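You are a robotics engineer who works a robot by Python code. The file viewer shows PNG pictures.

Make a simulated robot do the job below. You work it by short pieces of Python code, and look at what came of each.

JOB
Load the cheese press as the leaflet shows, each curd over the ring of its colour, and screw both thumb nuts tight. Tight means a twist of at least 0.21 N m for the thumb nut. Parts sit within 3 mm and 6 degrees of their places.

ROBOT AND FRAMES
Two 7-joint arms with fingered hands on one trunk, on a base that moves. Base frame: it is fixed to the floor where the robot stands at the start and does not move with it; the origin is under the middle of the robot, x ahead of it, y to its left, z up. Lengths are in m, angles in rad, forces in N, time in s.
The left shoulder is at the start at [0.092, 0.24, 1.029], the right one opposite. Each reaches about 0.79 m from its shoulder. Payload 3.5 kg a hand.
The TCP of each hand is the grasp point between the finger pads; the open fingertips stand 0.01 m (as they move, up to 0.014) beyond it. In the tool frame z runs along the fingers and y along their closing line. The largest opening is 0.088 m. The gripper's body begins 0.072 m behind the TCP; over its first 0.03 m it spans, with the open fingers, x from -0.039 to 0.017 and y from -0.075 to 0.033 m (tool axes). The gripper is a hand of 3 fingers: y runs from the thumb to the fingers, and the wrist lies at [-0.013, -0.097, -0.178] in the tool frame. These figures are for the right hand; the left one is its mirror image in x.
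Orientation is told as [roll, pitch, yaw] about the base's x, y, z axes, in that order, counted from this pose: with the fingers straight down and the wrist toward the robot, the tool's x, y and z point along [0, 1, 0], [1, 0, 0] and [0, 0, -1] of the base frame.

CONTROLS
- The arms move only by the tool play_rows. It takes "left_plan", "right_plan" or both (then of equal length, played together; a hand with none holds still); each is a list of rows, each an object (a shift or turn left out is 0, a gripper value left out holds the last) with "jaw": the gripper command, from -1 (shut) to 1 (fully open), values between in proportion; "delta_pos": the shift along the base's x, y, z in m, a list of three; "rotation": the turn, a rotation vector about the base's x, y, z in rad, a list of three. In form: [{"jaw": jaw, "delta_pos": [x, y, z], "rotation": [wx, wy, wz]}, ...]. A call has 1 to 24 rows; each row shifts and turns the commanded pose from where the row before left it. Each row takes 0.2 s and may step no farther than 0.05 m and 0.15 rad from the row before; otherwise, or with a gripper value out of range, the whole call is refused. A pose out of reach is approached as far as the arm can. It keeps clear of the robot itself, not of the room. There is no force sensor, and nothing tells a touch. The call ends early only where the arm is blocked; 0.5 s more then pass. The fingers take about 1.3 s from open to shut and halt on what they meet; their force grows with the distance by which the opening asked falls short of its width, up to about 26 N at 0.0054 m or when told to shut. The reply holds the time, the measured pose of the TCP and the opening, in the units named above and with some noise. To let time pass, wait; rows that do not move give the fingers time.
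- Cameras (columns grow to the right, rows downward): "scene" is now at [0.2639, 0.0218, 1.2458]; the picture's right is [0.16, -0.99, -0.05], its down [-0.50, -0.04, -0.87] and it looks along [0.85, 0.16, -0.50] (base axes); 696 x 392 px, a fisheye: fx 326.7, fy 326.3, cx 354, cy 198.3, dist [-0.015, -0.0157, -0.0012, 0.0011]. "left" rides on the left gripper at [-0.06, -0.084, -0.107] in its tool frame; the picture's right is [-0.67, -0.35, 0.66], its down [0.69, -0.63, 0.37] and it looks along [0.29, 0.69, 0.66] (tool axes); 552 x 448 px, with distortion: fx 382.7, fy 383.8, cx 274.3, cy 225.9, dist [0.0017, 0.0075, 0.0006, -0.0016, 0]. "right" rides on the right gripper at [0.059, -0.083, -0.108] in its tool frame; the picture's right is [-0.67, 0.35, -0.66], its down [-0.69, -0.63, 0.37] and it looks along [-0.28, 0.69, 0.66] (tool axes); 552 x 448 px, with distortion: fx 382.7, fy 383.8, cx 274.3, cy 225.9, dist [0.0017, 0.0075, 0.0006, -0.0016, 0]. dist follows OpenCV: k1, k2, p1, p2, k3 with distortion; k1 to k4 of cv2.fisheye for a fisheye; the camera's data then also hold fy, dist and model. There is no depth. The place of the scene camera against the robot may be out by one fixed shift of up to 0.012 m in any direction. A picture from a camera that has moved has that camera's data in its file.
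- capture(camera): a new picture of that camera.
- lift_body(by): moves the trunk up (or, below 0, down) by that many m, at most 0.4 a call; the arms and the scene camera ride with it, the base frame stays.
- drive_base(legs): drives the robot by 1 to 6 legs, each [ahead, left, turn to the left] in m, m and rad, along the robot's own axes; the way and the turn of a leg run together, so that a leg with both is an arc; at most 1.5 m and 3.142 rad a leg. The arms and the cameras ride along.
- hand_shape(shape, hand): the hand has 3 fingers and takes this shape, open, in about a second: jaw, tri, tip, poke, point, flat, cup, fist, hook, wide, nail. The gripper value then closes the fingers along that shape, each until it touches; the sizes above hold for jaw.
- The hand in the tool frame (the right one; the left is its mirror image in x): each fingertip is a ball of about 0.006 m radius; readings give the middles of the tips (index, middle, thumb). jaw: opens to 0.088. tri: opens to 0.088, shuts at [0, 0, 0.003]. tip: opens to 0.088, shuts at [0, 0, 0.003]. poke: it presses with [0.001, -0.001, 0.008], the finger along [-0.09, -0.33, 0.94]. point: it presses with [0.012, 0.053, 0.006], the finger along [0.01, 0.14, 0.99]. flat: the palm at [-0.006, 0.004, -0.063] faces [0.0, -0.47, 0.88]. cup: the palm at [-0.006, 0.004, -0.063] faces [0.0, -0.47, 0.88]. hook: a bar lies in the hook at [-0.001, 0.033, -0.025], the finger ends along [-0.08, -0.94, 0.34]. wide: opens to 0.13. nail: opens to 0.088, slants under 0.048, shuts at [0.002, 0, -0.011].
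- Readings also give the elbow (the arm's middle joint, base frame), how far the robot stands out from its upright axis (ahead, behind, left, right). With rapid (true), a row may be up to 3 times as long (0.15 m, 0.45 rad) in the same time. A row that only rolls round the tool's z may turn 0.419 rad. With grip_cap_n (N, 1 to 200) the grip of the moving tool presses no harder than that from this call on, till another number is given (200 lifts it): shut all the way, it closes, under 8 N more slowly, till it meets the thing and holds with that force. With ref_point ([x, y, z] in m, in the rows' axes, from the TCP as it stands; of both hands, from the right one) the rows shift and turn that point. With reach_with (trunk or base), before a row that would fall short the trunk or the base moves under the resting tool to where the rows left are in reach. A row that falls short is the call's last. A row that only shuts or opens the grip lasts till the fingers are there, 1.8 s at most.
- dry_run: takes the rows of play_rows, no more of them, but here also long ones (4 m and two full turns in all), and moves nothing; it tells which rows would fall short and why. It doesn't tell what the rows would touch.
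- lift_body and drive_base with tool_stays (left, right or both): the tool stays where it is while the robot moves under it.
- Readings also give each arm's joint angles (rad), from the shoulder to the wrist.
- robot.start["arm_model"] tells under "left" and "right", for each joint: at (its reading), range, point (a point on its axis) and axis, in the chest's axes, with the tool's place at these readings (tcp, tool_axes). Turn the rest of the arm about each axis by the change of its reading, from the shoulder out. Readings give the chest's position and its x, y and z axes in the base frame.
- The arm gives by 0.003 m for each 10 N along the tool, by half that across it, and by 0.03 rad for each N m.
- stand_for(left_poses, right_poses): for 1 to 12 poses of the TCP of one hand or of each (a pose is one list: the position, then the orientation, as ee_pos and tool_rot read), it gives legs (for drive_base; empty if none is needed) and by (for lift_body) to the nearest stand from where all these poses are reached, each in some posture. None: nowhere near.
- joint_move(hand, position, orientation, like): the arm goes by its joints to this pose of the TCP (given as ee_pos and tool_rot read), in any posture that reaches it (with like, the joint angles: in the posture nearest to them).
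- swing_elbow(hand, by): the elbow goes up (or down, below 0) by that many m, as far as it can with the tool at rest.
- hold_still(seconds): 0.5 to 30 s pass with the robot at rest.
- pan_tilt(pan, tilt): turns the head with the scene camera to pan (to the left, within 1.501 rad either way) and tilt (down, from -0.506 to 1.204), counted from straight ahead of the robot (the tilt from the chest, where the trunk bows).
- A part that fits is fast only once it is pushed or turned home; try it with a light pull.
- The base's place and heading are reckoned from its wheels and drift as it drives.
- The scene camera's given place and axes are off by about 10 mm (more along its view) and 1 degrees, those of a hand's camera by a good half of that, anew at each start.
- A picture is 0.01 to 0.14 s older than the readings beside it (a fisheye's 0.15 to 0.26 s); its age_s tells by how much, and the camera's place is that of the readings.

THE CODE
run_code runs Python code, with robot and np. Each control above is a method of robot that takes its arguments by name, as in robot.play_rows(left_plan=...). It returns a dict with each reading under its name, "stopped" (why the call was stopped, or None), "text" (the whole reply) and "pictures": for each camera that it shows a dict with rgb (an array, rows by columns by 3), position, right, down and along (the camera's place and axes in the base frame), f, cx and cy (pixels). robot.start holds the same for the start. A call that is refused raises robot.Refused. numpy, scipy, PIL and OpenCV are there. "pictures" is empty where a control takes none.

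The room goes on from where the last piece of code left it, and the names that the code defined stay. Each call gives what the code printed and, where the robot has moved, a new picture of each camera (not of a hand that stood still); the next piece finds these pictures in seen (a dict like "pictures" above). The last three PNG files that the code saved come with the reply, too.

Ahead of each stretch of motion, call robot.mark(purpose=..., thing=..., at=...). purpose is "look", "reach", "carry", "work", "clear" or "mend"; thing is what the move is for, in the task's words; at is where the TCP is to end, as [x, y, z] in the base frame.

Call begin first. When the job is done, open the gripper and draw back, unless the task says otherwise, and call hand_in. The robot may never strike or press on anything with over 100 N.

Request:
begin()

```text
The code runs in /workdir/runs/start0.
time_s: 0.0
left_ee_pos: [0.4206, 0.3712, 0.9898]
left_tool_rot: [-0.001, 0.0, 0.001]
left_finger_gap: 0.0876
left_shape: jaw
left_fingertips: [[-0.0051, 0.0488, 0.0013], [0.009, 0.0495, 0.0032], [0.0005, -0.0499, 0.0021]]
left_joint angles: [-0.049, 1.585, 0.881, 2.257, 2.079, -1.789, 1.246]
left_elbow: [0.1125, 0.5415, 1.0469]
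right_ee_pos: [0.4052, -0.0117, 1.0389]
right_tool_rot: [-0.002, 0.001, 0.002]
right_finger_gap: 0.0876
right_shape: jaw
right_fingertips: [[0.0045, 0.0493, 0.002], [-0.0086, 0.05, 0.0033], [-0.0007, -0.051, 0.0004]]
right_joint angles: [2.429, 0.899, -1.328, 2.185, -2.161, 1.943, -1.95]
right_elbow: [0.3456, -0.312, 1.2395]
trunk travel left (down, up): [-0.125, 0.33]
robot x, y, heading: [0.0007, 0.0018, -0.001]
stands out: [0.485, 0.238, 0.609, 0.365]
chest position: [0.0606, 0.0009, 1.038]
chest axes: [[0.9587, -0.0004, -0.2846], [0.0, 1.0, -0.0013], [0.2846, 0.0013, 0.9587]]
head pan, tilt: [0.169, 0.236]
at 0 s; pictures: scene, right, left
```

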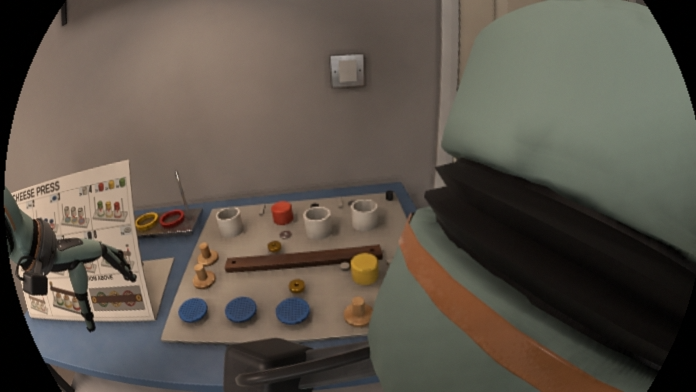

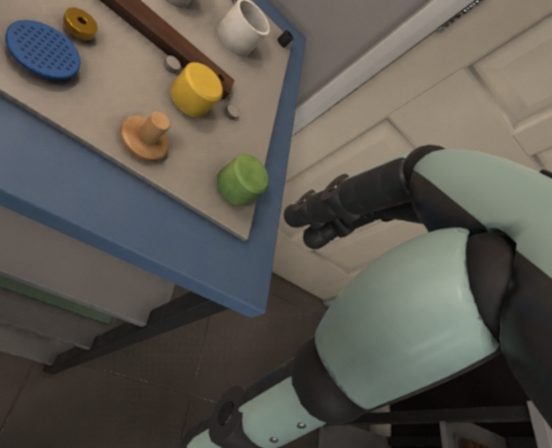

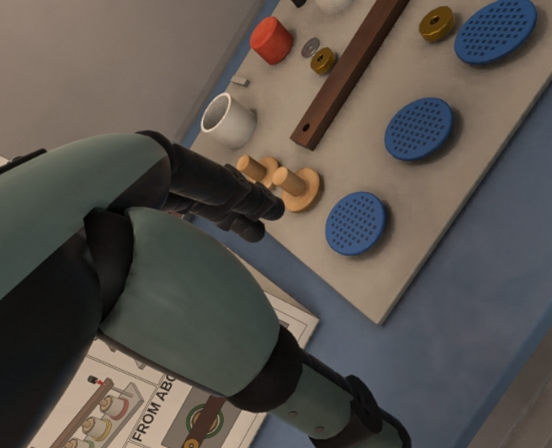

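```python
import numpy as np, cv2, json
from PIL import Image
print(robot.start.keys())
for k,v in robot.start.items():
    if k not in('pictures','text'): print(k, v)
for c,p in robot.start['pictures'].items():
    print(c, {k:(v if k!='rgb' else v.shape) for k,v in p.items()})
im=robot.start['pictures']['scene']['rgb']
Image.fromarray(im).resize((696*2,392*2),Image.LANCZOS).save('a.png')
Image.fromarray(im[140:340,0:220]).resize((220*5,200*5),Image.LANCZOS).save('b.png')
```

```text
dict_keys(['stopped', 'text', 'time_s', 'left_ee_pos', 'left_tool_rot', 'left_finger_gap', 'left_shape', 'left_fingertips', 'left_joint angles', 'left_elbow', 'right_ee_pos', 'right_tool_rot', 'right_finger_gap', 'right_shape', 'right_fingertips', 'right_joint angles', 'right_elbow', 'trunk travel left (down, up)', 'robot x, y, heading', 'stands out', 'chest position', 'chest axes', 'head pan, tilt', 'pictures', 'arm_model'])
stopped None
time_s 0.0
left_ee_pos [0.4206, 0.3712, 0.9898]
left_tool_rot [-0.001, 0.0, 0.001]
left_finger_gap 0.0876
left_shape jaw
left_fingertips [[-0.0051, 0.0488, 0.0013], [0.009, 0.0495, 0.0032], [0.0005, -0.0499, 0.0021]]
left_joint angles [-0.049, 1.585, 0.881, 2.257, 2.079, -1.789, 1.246]
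left_elbow [0.1125, 0.5415, 1.0469]
right_ee_pos [0.4052, -0.0117, 1.0389]
right_tool_rot [-0.002, 0.001, 0.002]
right_finger_gap 0.0876
right_shape jaw
right_fingertips [[0.0045, 0.0493, 0.002], [-0.0086, 0.05, 0.0033], [-0.0007, -0.051, 0.0004]]
right_joint angles [2.429, 0.899, -1.328, 2.185, -2.161, 1.943, -1.95]
right_elbow [0.3456, -0.312, 1.2395]
trunk travel left (down, up) [-0.125, 0.33]
robot x, y, heading [0.0007, 0.0018, -0.001]
stands out [0.485, 0.238, 0.609, 0.365]
chest position [0.0606, 0.0009, 1.038]
chest axes [[0.9587, -0.0004, -0.2846], [0.0, 1.0, -0.0013], [0.2846, 0.0013, 0.9587]]
head pan, tilt [0.169, 0.236]
arm_model {'left': {'at': [-0.04887, 1.58389, 0.88157, 2.25671, 2.07851, -1.78809, 1.24634], 'range': [[-1.15192, 2.96706], [-0.40143, 2.56563], [-2.56563, 2.56563], [0.03491, 2.51327], [-2.86234, 2.86234], [-2.86234, 2.86234], [-3.00197, 3.00197]], 'point': [[0.0362, 0.1716, 0.0007], [0.0352, 0.239, 0.0008], [0.0339, 0.3293, 0.0021], [0.0503, 0.54, 0.0267], [0.1104, 0.5043, 0.0924], [0.2127, 0.381, 0.2024], [0.2571, 0.3812, 0.1699]], 'axis': [[0.0013, -0.955, -0.2967], [0.999, 0.0149, -0.0433], [0.0142, -0.9998, -0.0147], [0.7432, 0.0204, -0.6687], [-0.5267, 0.6342, -0.566], [-0.8885, -0.2762, -0.3664], [-0.8062, -0.0021, 0.5916]], 'slides': [False, False, False, False, False, False, False], 'tcp': [0.3567, 0.3688, 0.06], 'tool_axes': [[-0.001, 1.0, 0.0021], [0.9577, 0.0004, 0.2879], [0.2879, 0.0023, -0.9577]]}, 'right': {'at': [2.4288, 0.8985, -1.3282, 2.18445, -2.16142, 1.9422, -1.94953], 'range': [[-1.15192, 2.96706], [-0.40143, 2.56563], [-2.56563, 2.56563], [0.03491, 2.51327], [-2.86234, 2.86234], [-2.86234, 2.86234], [-3.00197, 3.00197]], 'point': [[0.0364, -0.1744, 0.0002], [0.0493, -0.2315, 0.0336], [0.0979, -0.2635, 0.1027], [0.2163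, -0.3112, 0.2729], [0.2167, -0.2154, 0.279], [0.1842, -0.0273, 0.2427], [0.2285, -0.0272, 0.2101]], 'axis': [[-0.0006, -0.9557, 0.2943], [0.7586, -0.1922, -0.6225], [0.5379, -0.3543, 0.7649], [-0.8247, -0.0333, 0.5646], [-0.167, 0.9681, -0.1869], [-0.0745, 0.3216, -0.944], [0.8053, 0.0018, -0.5928]], 'slides': [False, False, False, False, False, False, False], 'tcp': [0.3279, -0.0142, 0.1001], 'tool_axes': [[-0.0011, 1.0, 0.0015], [0.9581, 0.0006, 0.2864], [0.2864, 0.0018, -0.9581]]}}
scene {'position': array([0.2639, 0.0218, 1.2458]), 'right': array([ 0.1617, -0.9857, -0.0467]), 'down': array([-0.4968, -0.0404, -0.8669]), 'along': array([ 0.8527,  0.1634, -0.4962]), 'f': 326.7, 'cx': 354.0, 'cy': 198.3, 'fy': 326.3, 'dist': array([-0.015 , -0.0157, -0.0012,  0.0011]), 'model': 'fisheye', 'age_s': 0.225, 'rgb': (392, 696, 3)}
right {'position': array([0.3214, 0.0472, 1.1474]), 'right': array([ 0.3508, -0.67  ,  0.6544]), 'down': array([-0.6299, -0.6858, -0.3646]), 'along': array([ 0.693 , -0.2842, -0.6625]), 'f': 382.7, 'cx': 274.3, 'cy': 225.9, 'fy': 383.8, 'dist': array([ 0.0017,  0.0075,  0.0006, -0.0016,  0.    ]), 'model': 'radial', 'age_s': 0.05, 'rgb': (448, 552, 3)}
left {'position': array([0.3374, 0.3121, 1.097 ]), 'right': array([-0.3479, -0.6702, -0.6556]), 'down': array([-0.6293,  0.6853, -0.3666]), 'along': array([ 0.695 ,  0.2851, -0.6602]), 'f': 382.7, 'cx': 274.3, 'cy': 225.9, 'fy': 383.8, 'dist': array([ 0.0017,  0.0075,  0.0006, -0.0016,  0.    ]), 'model': 'radial', 'age_s': 0.037, 'rgb': (448, 552, 3)}
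at 0 s; pictures: a.png, b.png
```

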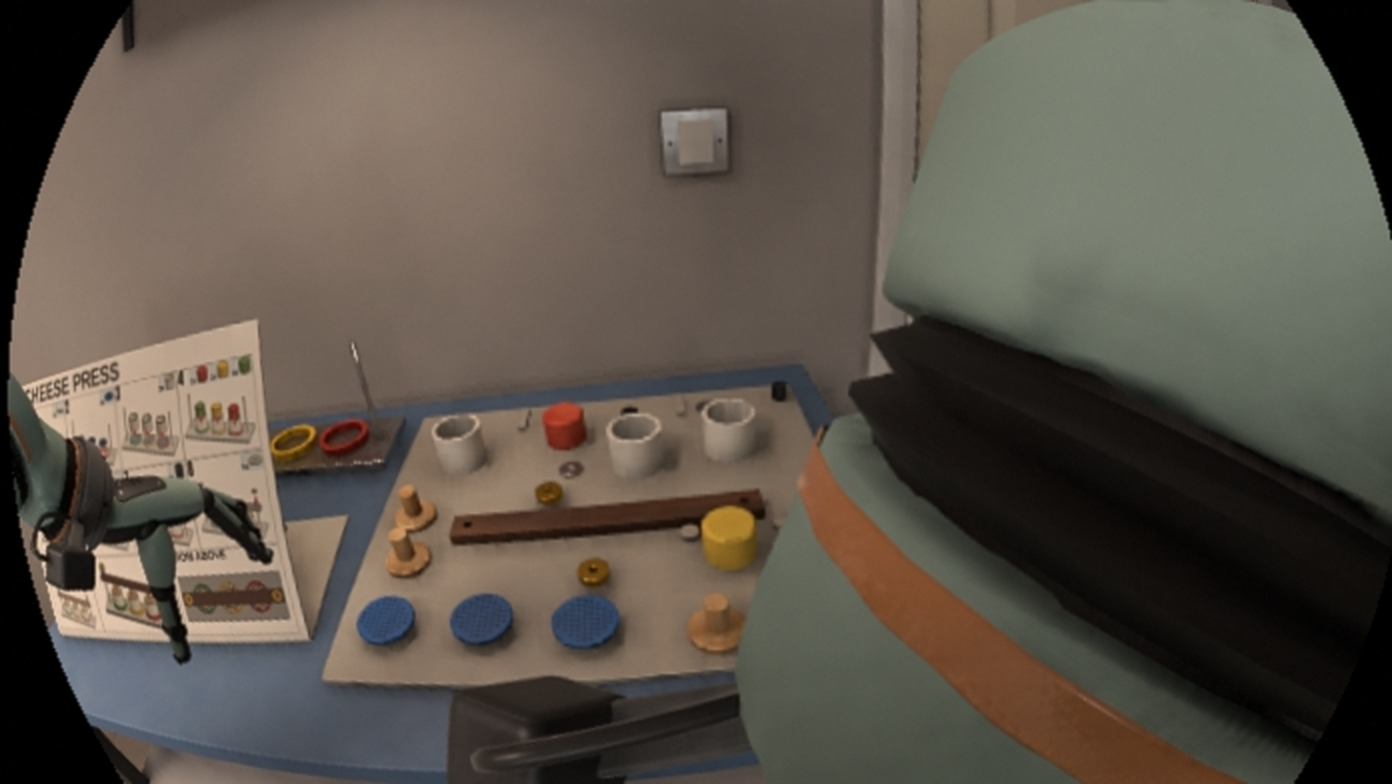

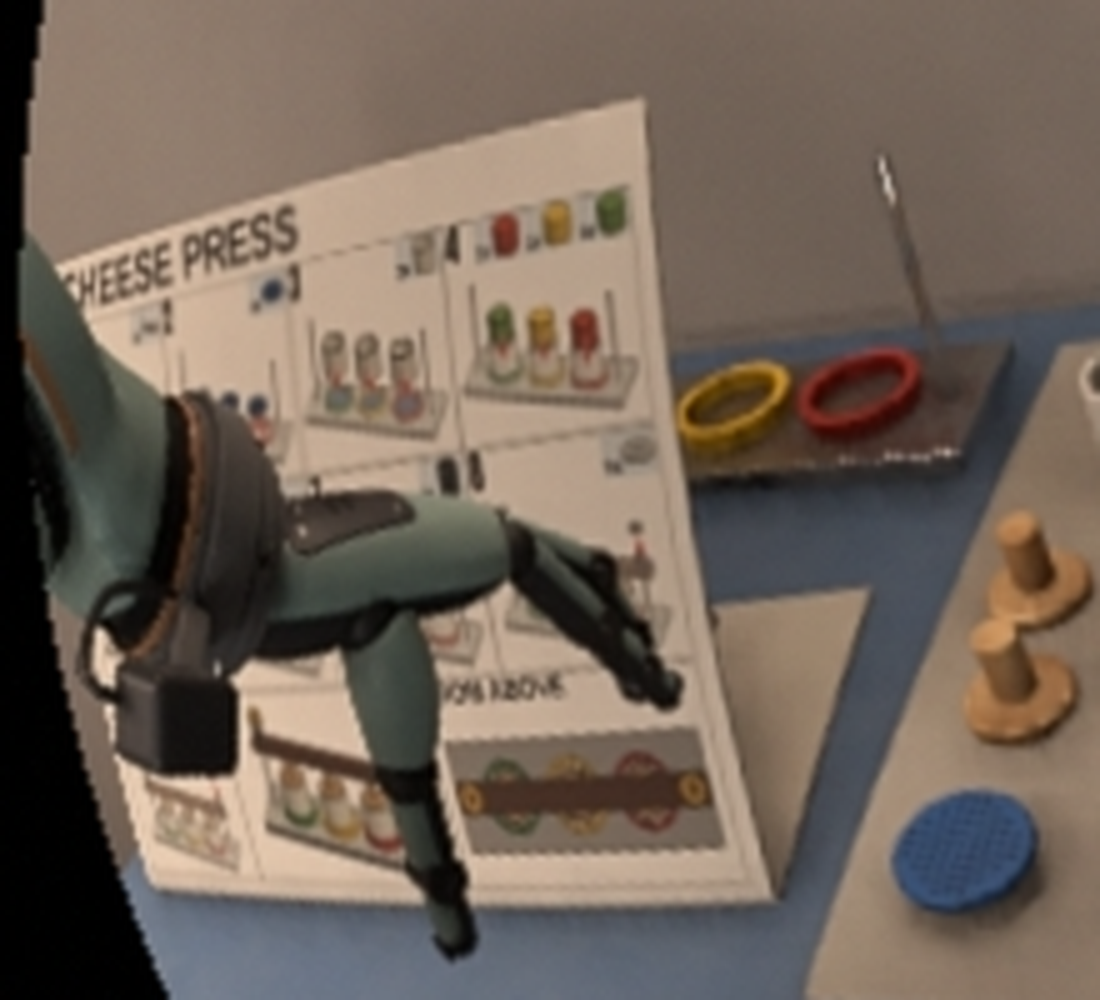

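```python
from scipy.spatial.transform import Rotation as Rot
def camR(p): return np.array([p['right'],p['down'],p['along']]).T
def ray(p,u,v):
    K=np.array([[p['f'],0,p['cx']],[0,p.get('fy',p['f']),p['cy']],[0,0,1.]])
    pt=np.array([[[u,v]]],float)
    if p['model']=='fisheye': q=cv2.fisheye.undistortPoints(pt,K,np.array(p['dist'],float))[0,0]
    else: q=cv2.undistortPoints(pt,K,np.array(p['dist'],float))[0,0]
    d=camR(p)@np.array([q[0],q[1],1.]); return np.array(p['position']),d/np.linalg.norm(d)
def proj(p,X):
    X=np.atleast_2d(np.array(X,float))
    K=np.array([[p['f'],0,p['cx']],[0,p.get('fy',p['f']),p['cy']],[0,0,1.]])
    Xc=(X-p['position'])@camR(p)
    if p['model']=='fisheye': q,_=cv2.fisheye.projectPoints(Xc[None].copy(),np.zeros(3),np.zeros(3),K,np.array(p['dist'],float))
    else: q,_=cv2.projectPoints(Xc.copy(),np.zeros(3),np.zeros(3),K,np.array(p['dist'],float))
    return q.reshape(-1,2)
def onz(p,u,v,z):
    o,d=ray(p,u,v); return o+d*(z-o[2])/d[2]
def tri(obs):
    A=np.zeros((3,3));b=np.zeros(3);rs=[]
    for p,u,v in obs:
        o,d=ray(p,u,v);M=np.eye(3)-np.outer(d,d);A+=M;b+=M@o;rs.append((o,M))
    X=np.linalg.solve(A,b); return X,[round(float(np.linalg.norm(M@(X-o))),4) for o,M in rs]
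def zoom(p,u0,v0,u1,v1,s=4,name='z.png',grid=20,pts=None,gamma=1.0):
    im=p['rgb'][v0:v1,u0:u1]
    if gamma!=1: im=(255*(im/255.)**gamma).astype(np.uint8)
    im=cv2.resize(im,None,fx=s,fy=s,interpolation=cv2.INTER_CUBIC).copy()
    if grid:
        for u in range((u0//grid+1)*grid,u1,grid):
            x=int((u-u0+.5)*s); cv2.line(im,(x,0),(x,8),(255,255,0),1); cv2.putText(im,str(u),(x-12,20),0,0.38,(255,255,0),1)
        for v in range((v0//grid+1)*grid,v1,grid):
            y=int((v-v0+.5)*s); cv2.line(im,(0,y),(8,y),(255,255,0),1); cv2.putText(im,str(v),(10,y+4),0,0.38,(255,255,0),1)
    if pts is not None:
        for q in pts:
            cv2.circle(im,(int(round((q[0]-u0+.5)*s-.5)),int(round((q[1]-v0+.5)*s-.5))),1,(0,255,255),-1)
    Image.fromarray(im).save(name)
np.set_printoptions(precision=4,suppress=True,linewidth=150)
S0=robot.start['pictures']['scene'];L0=robot.start['pictures']['left'];R0=robot.start['pictures']['right']
print('mat3',tri([(S0,292.5,309.5),(L0,494,31),(R0,43,50)]))
print('nut',tri([(S0,296.5,284),(L0,435,22),(R0,81,21)]))
print('mat1',tri([(S0,193,309),(L0,355,223)]))
print('corner',tri([(S0,162,340),(L0,381,324)]))
print('red',tri([(S0,282,206),(L0,265,35)]))
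print('yel',tri([(S0,364,261),(R0,203,81)]))
print('leaf corner',tri([(S0,155,319),(L0,318,318)]))
```

```text
mat3 (array([0.5694, 0.1866, 0.8602]), [0.0033, 0.0038, 0.0006])
nut (array([0.6251, 0.1965, 0.8614]), [0.0032, 0.0045, 0.0014])
mat1 (array([0.5273, 0.3537, 0.8629]), [0.0044, 0.0044])
corner (array([0.454 , 0.3827, 0.8557]), [0.0036, 0.0036])
red (array([0.8378, 0.2947, 0.8767]), [0.0069, 0.0069])
yel (array([0.6856, 0.09  , 0.8759]), [0.0012, 0.0012])
leaf corner (array([0.4887, 0.4219, 0.8568]), [0.0036, 0.0036])
at 0 s; pictures: none, as the robot has not moved
```

```python
for n,(u,v,z) in dict(red_ring=(172,218,.865),yel_ring=(147,222,.865),rod=(188,216,.86),base_fr=(193,232,.86),base_br=(202,209,.86),leaf_bl=(30,318,.85),leaf_br=(155,319,.85),leafback=(174,258,.85),tablefront=(150,380,.85),tablefront2=(50,360,.85),tableback=(400,183,.85),tableback2=(200,203,.85),cup1=(229,222,.88),cup3=(364,213,.88),sp=(389,196,.86)).items():
    print(n,onz(S0,u,v,z))
print(onz(R0,243,180,.87),onz(R0,262,316,.85),onz(R0,0,203,.85),onz(R0,247,240,.852),onz(R0,304,35,.85))
zoom(S0,150,170,420,350,5,'a.png')
zoom(L0,0,0,552,448,2,'b.png',grid=50)
zoom(R0,0,0,330,260,4,'c.png')
```

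```text
red_ring [0.7832 0.5869 0.865 ]
yel_ring [0.7544 0.6579 0.865 ]
rod [0.8052 0.5495 0.86  ]
base_fr [0.744  0.4916 0.86  ]
base_br [0.8413 0.527  0.86  ]
leaf_bl [0.3472 0.796  0.85  ]
leaf_br [0.4969 0.4311 0.85  ]
leafback [0.6596 0.4948 0.85  ]
tablefront [0.3828 0.3673 0.85  ]
tablefront2 [0.3014 0.6189 0.85  ]
tableback [1.0344 0.0436 0.85  ]
tableback2 [0.8847 0.5657 0.85  ]
cup1 [0.7678 0.3977 0.88  ]
cup3 [0.8332 0.1113 0.88  ]
sp [0.9447 0.0667 0.86  ]
[ 0.6266 -0.0136  0.87  ] [ 0.5279 -0.1166  0.85  ] [0.4506 0.1101 0.85  ] [ 0.585  -0.0598  0.852 ] [1.0363 0.0505 0.85  ]
at 0 s; pictures: a.png, b.png, c.png
```

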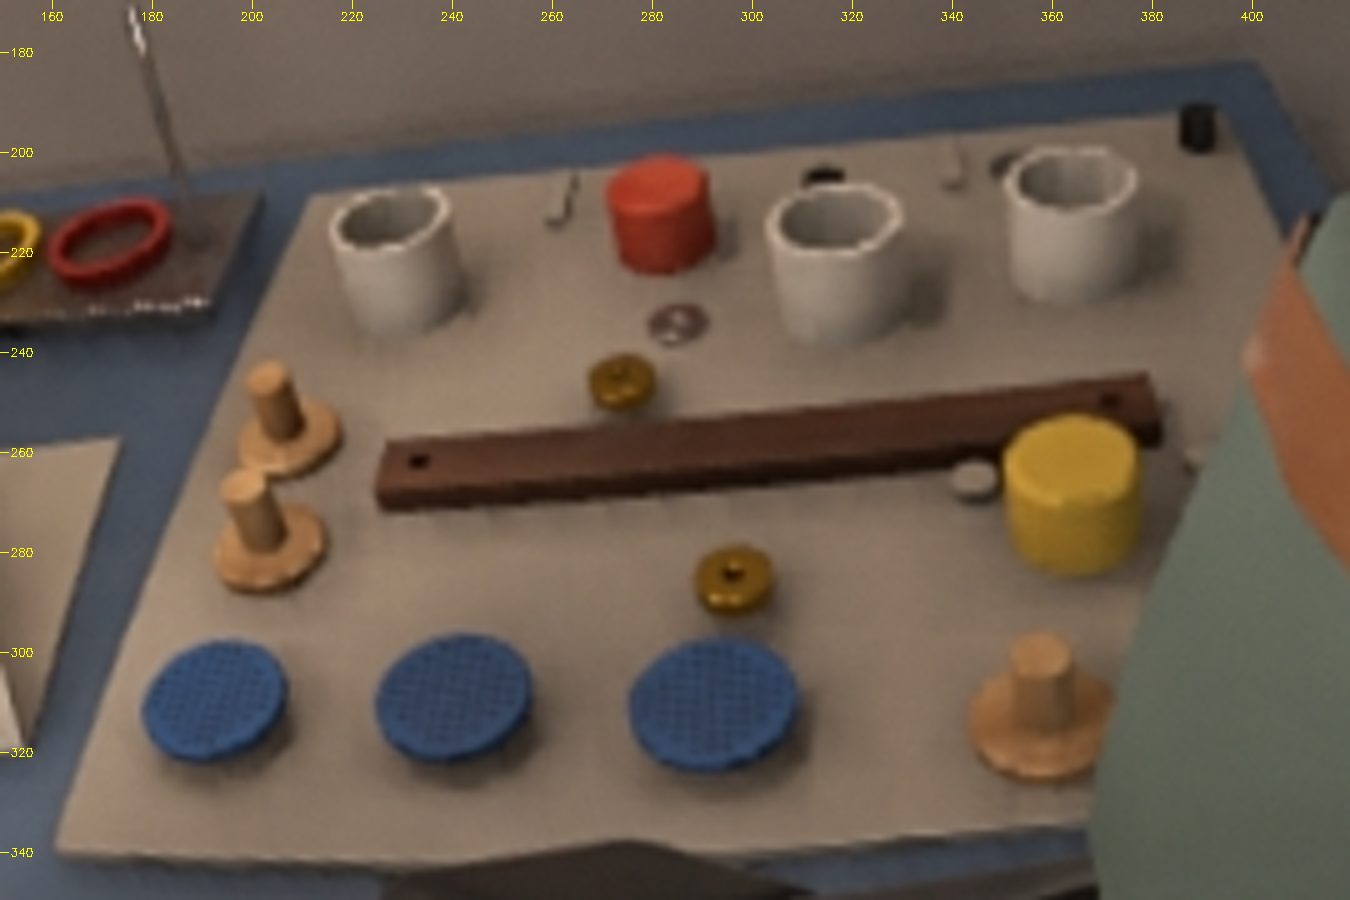

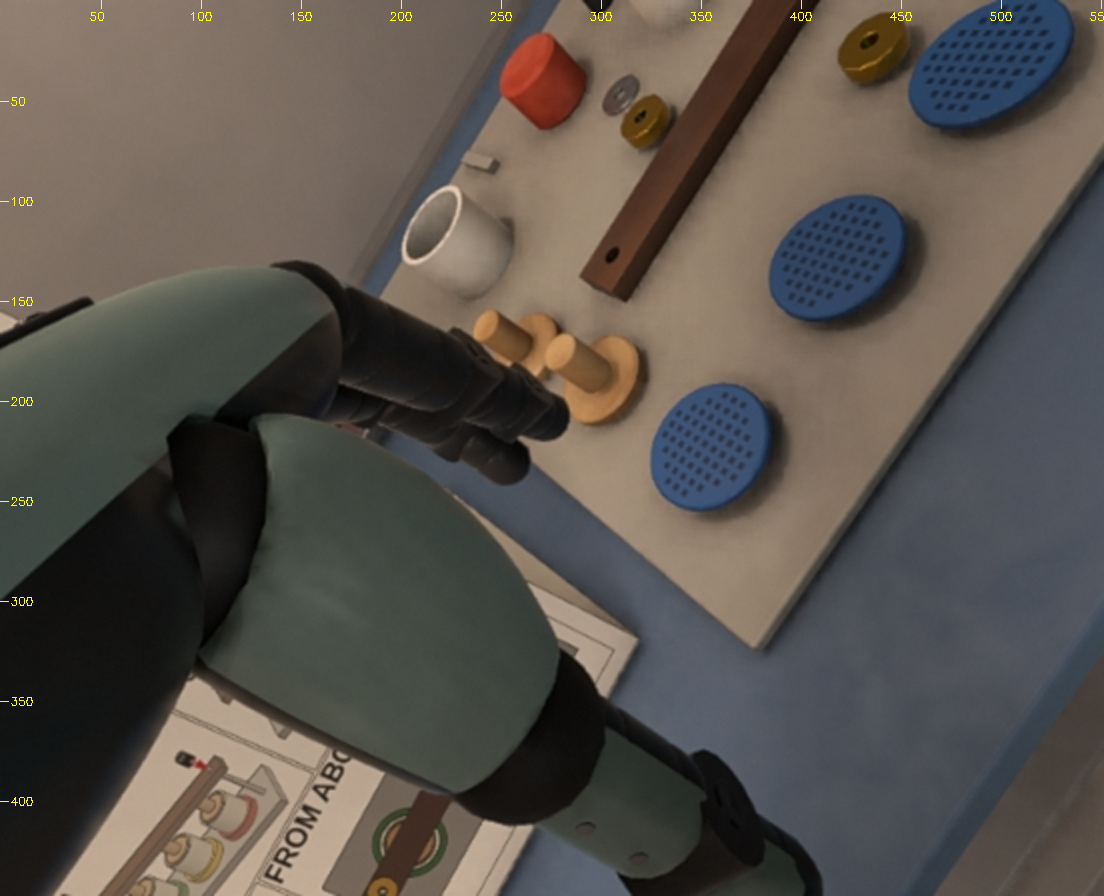

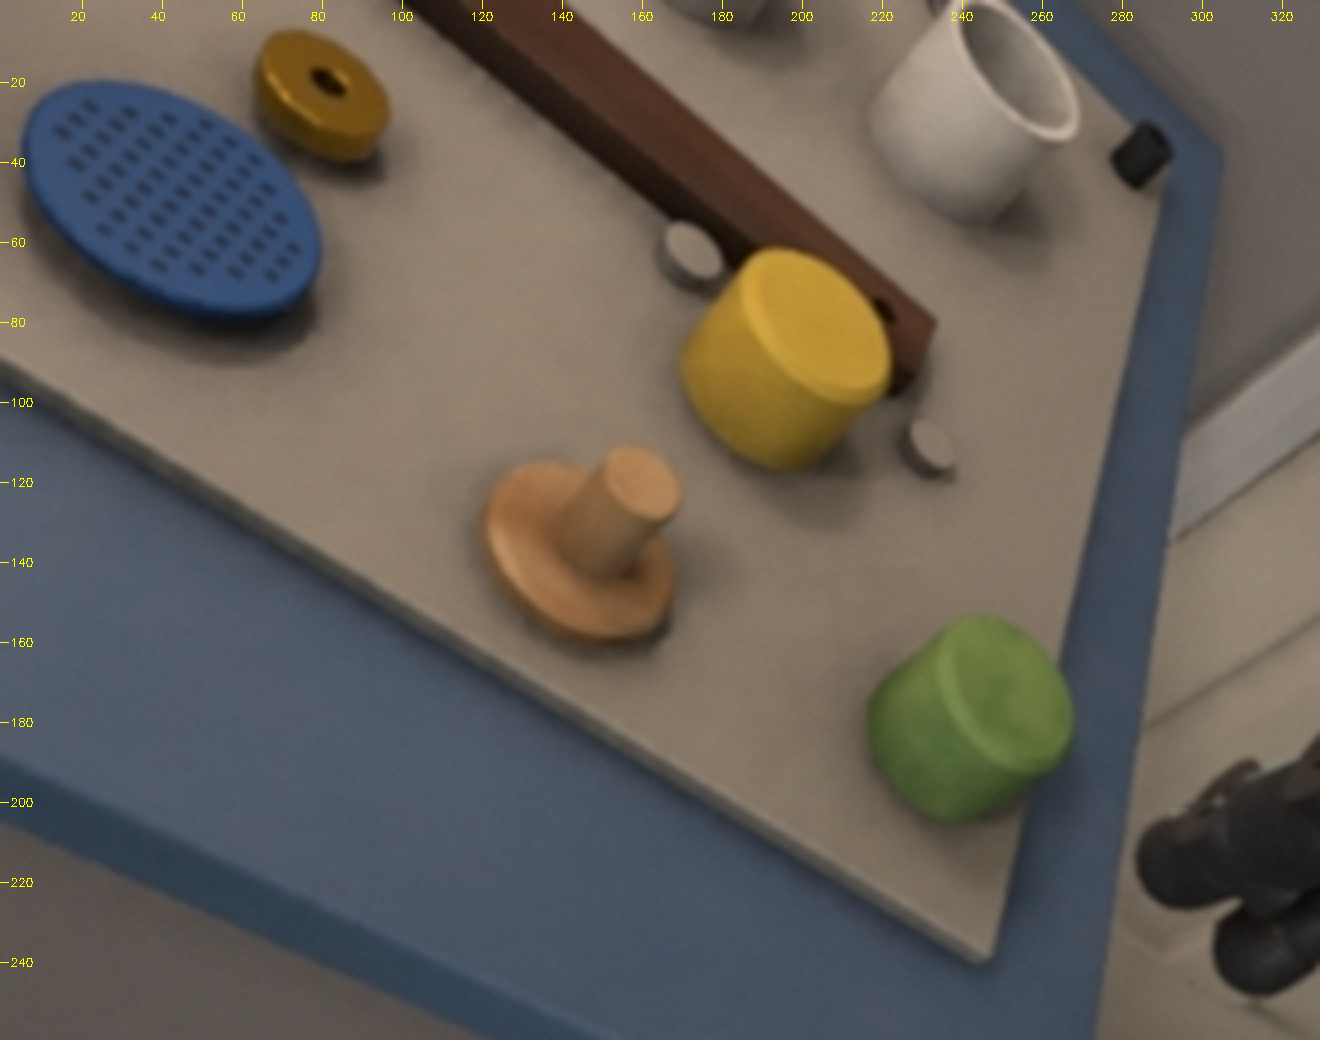

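```python
th=np.radians(16.5); TX=np.array([np.cos(th),np.sin(th),0]);TY=np.array([-np.sin(th),np.cos(th),0])
def T(X): X=np.array(X); return np.array([X@TX,X@TY,X[2]])
def B(x,y,z): return x*TX+y*TY+np.array([0,0,z])
a=onz(S0,155,319,.855);b=onz(S0,174,258,.855)
n=np.cross(b-a,[0,0,1]);n/=np.linalg.norm(n)
o,d=ray(S0,128.5,160);t=((a-o)@n)/(d@n);print('top corner',o+t*d,T(o+t*d),T(a),T(b))
# rod top
a=onz(S0,189,216,.862);o,d=ray(S0,176,171)
t=np.linalg.norm((a-o)[:2])/np.linalg.norm(d[:2]);print('rod',a,o+t*d)
print(robot.stand_for(right_poses=[[0.73,0.73,0.88,0,0,1.2],[0.79,0.58,0.88,0,0,1.2],[0.63,0,0.87,0,0,0.3],[0.94,0.07,0.87,0,0,0.3]]))
```

```text
top corner [0.6206 0.4756 1.0953] [0.7302 0.2797 1.0953] [0.5945 0.2681 0.855 ] [0.7665 0.2828 0.855 ]
rod [0.8028 0.5437 0.862 ] [0.8042 0.5421 0.9852]
{'stopped': None, 'text': 'legs: [[0.15, 0.15, 0.0], [0.0, 0.0, 1.047]]\nby: -0.1', 'legs': [[0.15, 0.15, 0.0], [0.0, 0.0, 1.047]], 'by': -0.1, 'pictures': {}}
at 0 s; pictures: scene
```

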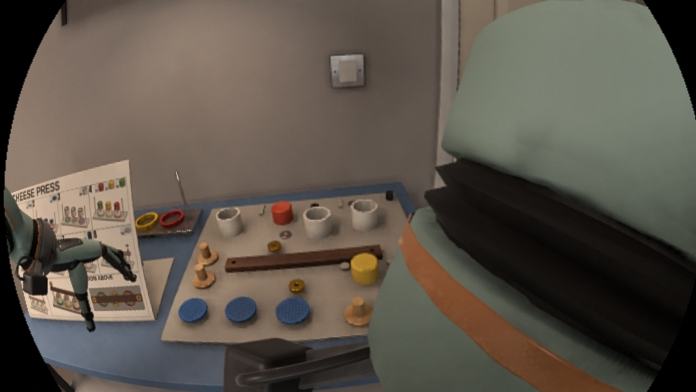

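```python
robot.mark(purpose="look",thing="leaflet and cheese press",at=[0.4206,0.3712,1.19])
r=robot.lift_body(by=0.2);print(r['text'])
r=robot.pan_tilt(pan=0.95,tilt=0.5);print(r['text'])
```

```text
time_s: 3.0
left_ee_pos: [0.4228, 0.371, 1.1908]
left_tool_rot: [-0.002, 0.0, 0.001]
left_finger_gap: 0.0876
left_shape: jaw
left_fingertips: [[-0.0051, 0.0488, 0.0013], [0.009, 0.0495, 0.0032], [0.0005, -0.0499, 0.0021]]
left_joint angles: [-0.03, 2.086, 0.19, 2.059, 1.953, -1.021, 0.955]
left_elbow: [0.0611, 0.5006, 1.3988]
right_ee_pos: [0.4074, -0.0095, 1.2363]
right_tool_rot: [-0.002, -0.002, 0.0]
right_finger_gap: 0.0877
right_shape: jaw
right_fingertips: [[0.0045, 0.0493, 0.002], [-0.0086, 0.05, 0.0033], [-0.0007, -0.051, 0.0004]]
right_joint angles: [2.246, 0.838, -1.576, 2.014, -2.066, 1.592, -1.946]
right_elbow: [0.2646, -0.3033, 1.4718]
trunk travel left (down, up): [-0.325, 0.13]
robot x, y, heading: [0.0007, 0.0018, -0.001]
stands out: [0.486, 0.23, 0.579, 0.363]
chest position: [-0.0134, 0.0021, 1.2484]
chest axes: [[0.9988, -0.0001, -0.0489], [0.0, 1.0, -0.0014], [0.0489, 0.0013, 0.9988]]
head pan, tilt: [0.169, 0.236]
time_s: 4.6
left_ee_pos: [0.4201, 0.3719, 1.1913]
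left_tool_rot: [-0.002, -0.002, 0.001]
left_finger_gap: 0.0876
left_shape: jaw
left_fingertips: [[-0.0051, 0.0488, 0.0013], [0.009, 0.0495, 0.0032], [0.0005, -0.0499, 0.0021]]
left_joint angles: [-0.026, 2.084, 0.19, 2.059, 1.953, -1.026, 0.956]
left_elbow: [0.0608, 0.4989, 1.3972]
right_ee_pos: [0.4056, -0.0121, 1.2381]
right_tool_rot: [-0.002, -0.002, 0.0]
right_finger_gap: 0.0877
right_shape: jaw
right_fingertips: [[0.0045, 0.0493, 0.002], [-0.0086, 0.05, 0.0033], [-0.0007, -0.051, 0.0004]]
right_joint angles: [2.248, 0.841, -1.574, 2.016, -2.065, 1.593, -1.948]
right_elbow: [0.2621, -0.3045, 1.471]
trunk travel left (down, up): [-0.325, 0.13]
robot x, y, heading: [0.0007, 0.0018, -0.001]
stands out: [0.485, 0.23, 0.579, 0.363]
chest position: [-0.0138, 0.002, 1.2484]
chest axes: [[0.9988, -0.0001, -0.0486], [0.0, 1.0, -0.0013], [0.0486, 0.0013, 0.9988]]
head pan, tilt: [0.948, 0.497]
at 5 s; pictures: scene, right, left
```

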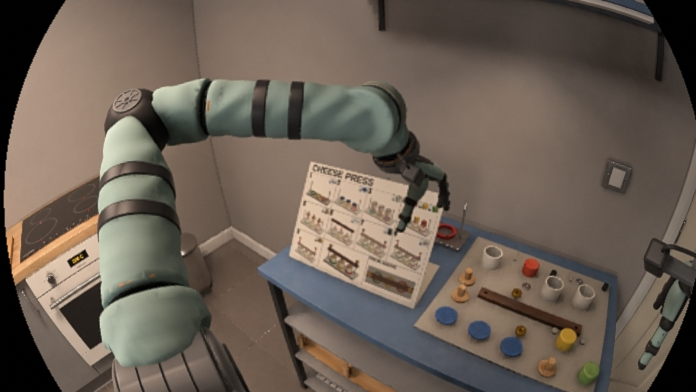

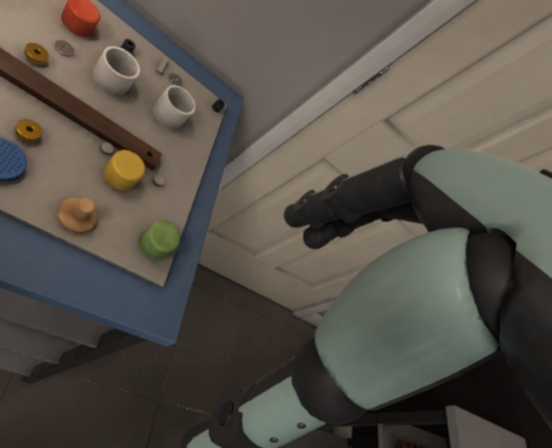

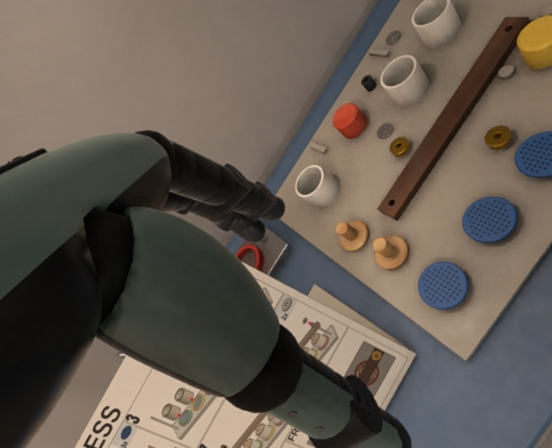

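```python
S1,L1,R1=seen['scene'],seen['left'],seen['right']
ims=[robot.capture(camera='scene')['pictures']['scene']['rgb'].astype(float) for i in range(6)]
S1=dict(S1);S1['rgb']=np.mean(ims,0).astype(np.uint8)
zoom(S1,280,150,480,320,7,'a.png')
zoom(L1,280,0,552,330,4,'b.png')
zoom(L1,60,240,430,448,4,'c.png')
print({k:v for k,v in S1.items() if k!='rgb'})
```

```text
{'position': array([0.0842, 0.0951, 1.4706]), 'right': array([ 0.8111, -0.5836, -0.0387]), 'down': array([-0.3211, -0.389 , -0.8634]), 'along': array([ 0.4889,  0.7127, -0.503 ]), 'f': 326.7, 'cx': 354.0, 'cy': 198.3, 'fy': 326.3, 'dist': array([-0.015 , -0.0157, -0.0012,  0.0011]), 'model': 'fisheye', 'age_s': 0.219}
at 5 s; pictures: a.png, b.png, c.png
```

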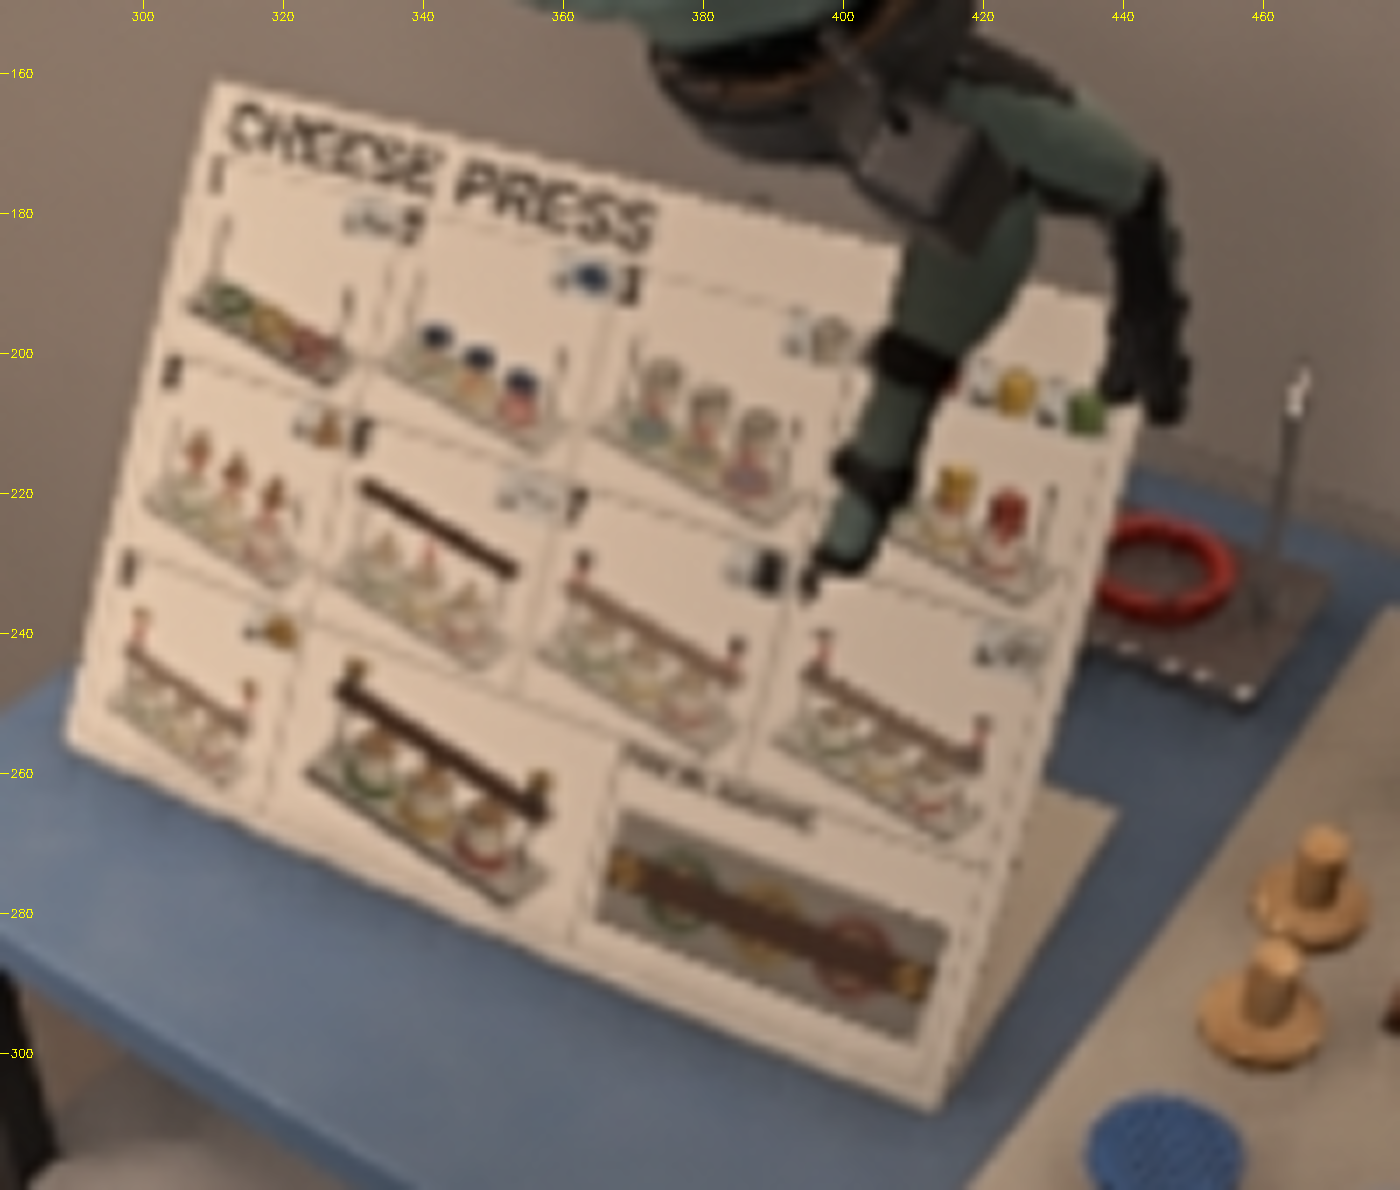

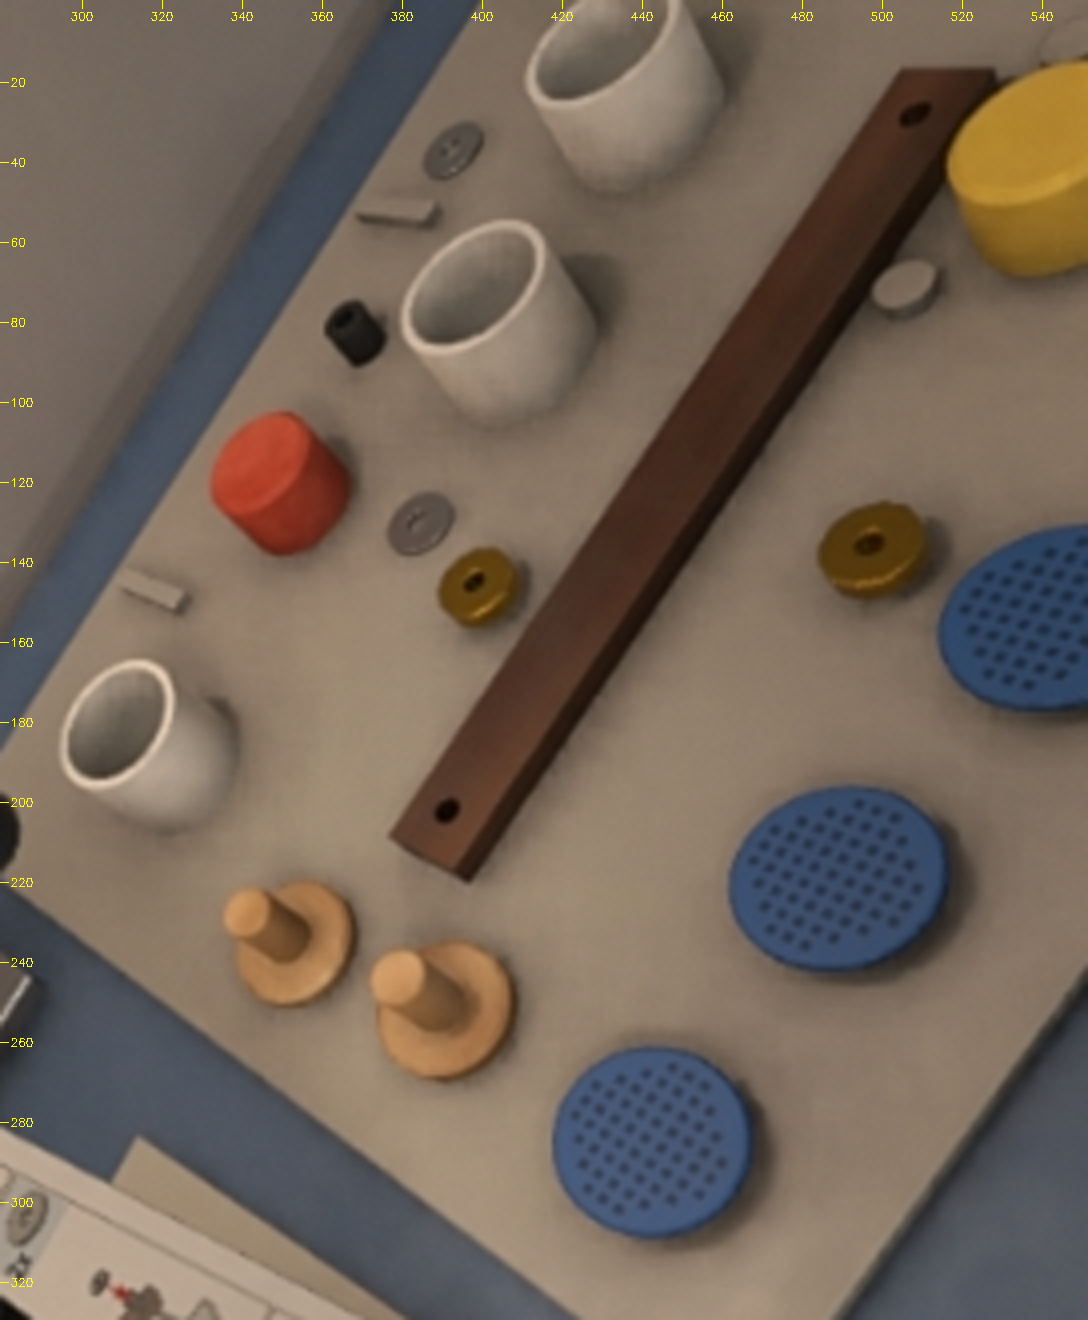

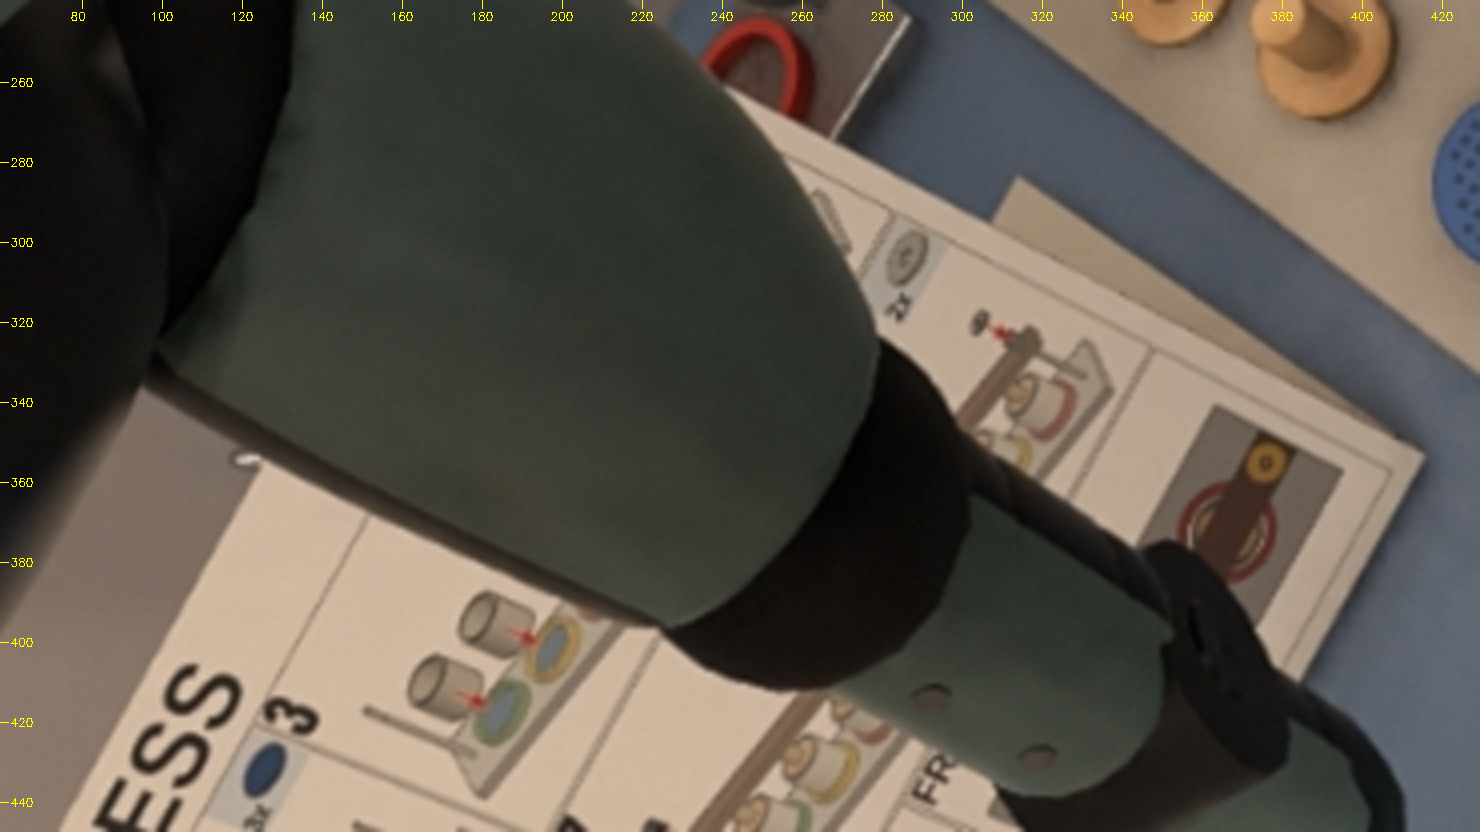

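```python
robot.mark(purpose="look",thing="gap between base and table",at=[0.4056,-0.0121,1.2381])
r=robot.pan_tilt(pan=0.3,tilt=1.2);print(r['stopped'])
S2=robot.capture(camera='scene')['pictures']['scene']
zoom(S2,0,0,696,392,2,'a.png',grid=50,gamma=0.6)
print({k:v for k,v in S2.items() if k!='rgb'})
```

```text
None
{'position': array([0.0767, 0.0212, 1.4048]), 'right': array([ 0.2947, -0.9555, -0.0131]), 'down': array([-0.9074, -0.2755, -0.3175]), 'along': array([ 0.2998,  0.1054, -0.9482]), 'f': 326.7, 'cx': 354.0, 'cy': 198.3, 'fy': 326.3, 'dist': array([-0.015 , -0.0157, -0.0012,  0.0011]), 'model': 'fisheye', 'age_s': 0.219}
at 6 s; pictures: scene, a.png
```

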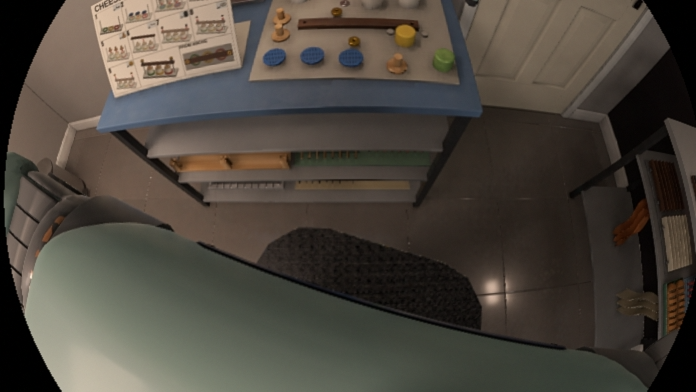

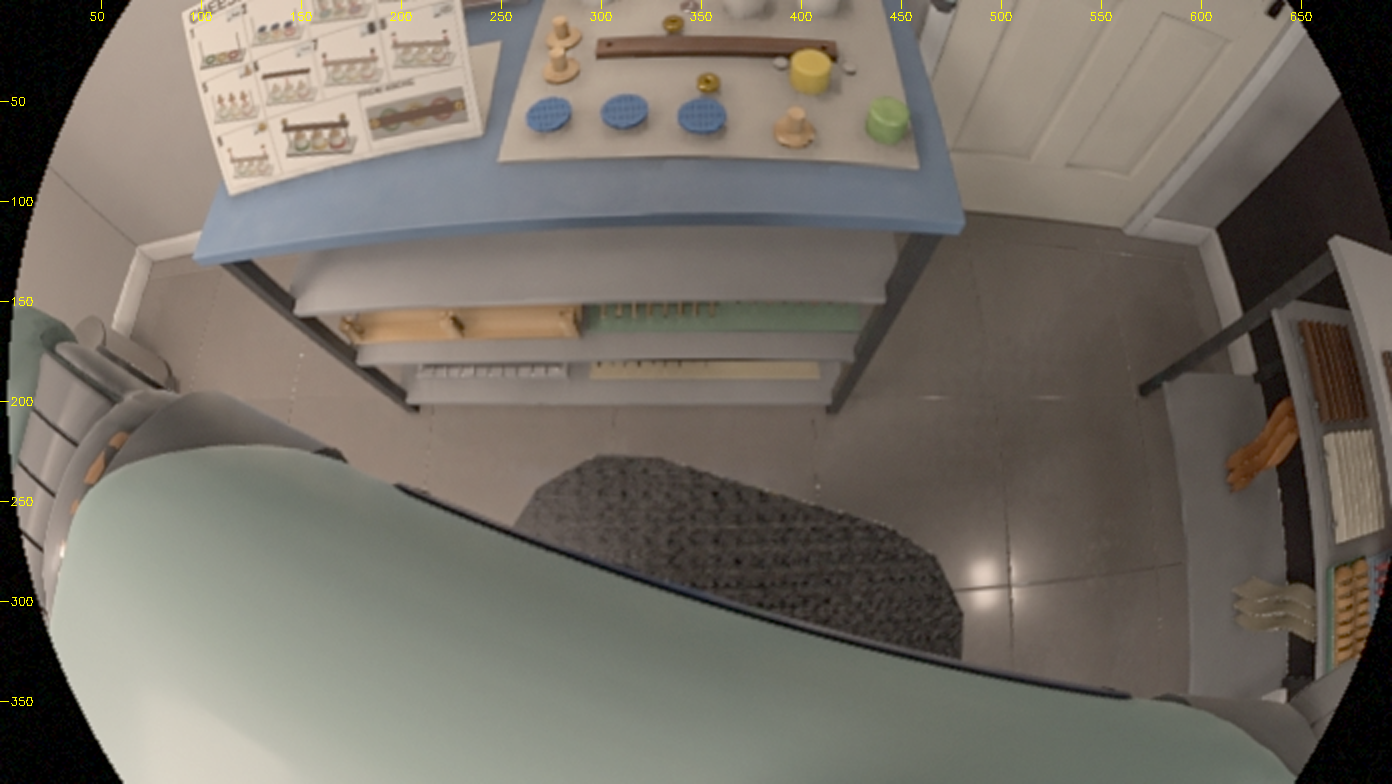

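```python
for z in (0.15,0.25,0.35,1.25):
    print(z,[onz(S2,u,v,z)[:2] for u,v in [(258,262),(268,245),(298,228),(330,229),(445,264),(468,278),(481,305),(481,328)]])
for u,v,z in [(206,206,0),(416,206,0),(98,128,.85),(481,105,.85),(300,107,.85),(571,197,0),(115,96,.85),(242,68,.85),(250,80,.855),(458,84,.855)]:
    print((u,v),T(onz(S2,u,v,z)))
print('leafTL',tri([(S1,310,161.5),(S2,91.5,6)]))
```

```text
0.15 [array([0.1064, 0.4476]), array([0.185 , 0.4317]), array([0.2889, 0.3377]), array([0.3235, 0.2137]), array([ 0.3166, -0.2624]), array([ 0.286, -0.37 ]), array([ 0.1929, -0.4527]), array([ 0.1026, -0.4783])]
0.25 [array([0.1041, 0.4136]), array([0.1764, 0.399 ]), array([0.272 , 0.3125]), array([0.3039, 0.1983]), array([ 0.2975, -0.2398]), array([ 0.2693, -0.3389]), array([ 0.1837, -0.4149]), array([ 0.1005, -0.4385])]
0.35 [array([0.1017, 0.3796]), array([0.1677, 0.3663]), array([0.2551, 0.2872]), array([0.2842, 0.183 ]), array([ 0.2784, -0.2172]), array([ 0.2526, -0.3077]), array([ 0.1744, -0.3771]), array([ 0.0984, -0.3987])]
1.25 [array([0.0804, 0.0738]), array([0.0901, 0.0718]), array([0.1029, 0.0602]), array([0.1072, 0.0449]), array([ 0.1063, -0.0138]), array([ 0.1025, -0.0271]), array([ 0.091 , -0.0373]), array([ 0.0799, -0.0404])]
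(206, 206) [0.5051 0.7449 0.    ]
(416, 206) [ 0.5148 -0.2601  0.    ]
(98, 128) [0.4607 0.7004 0.85  ]
(481, 105) [ 0.4807 -0.2651  0.85  ]
(300, 107) [0.4637 0.1217 0.85  ]
(571, 197) [ 0.5651 -1.143   0.    ]
(115, 96) [0.5614 0.6765 0.85  ]
(242, 68) [0.5871 0.2749 0.85  ]
(250, 80) [0.5424 0.2444 0.855 ]
(458, 84) [ 0.5307 -0.2181  0.855 ]
leafTL (array([0.5235, 0.9661, 1.0545]), [0.0064, 0.0064])
at 6 s; pictures: none, as the robot has not moved
```

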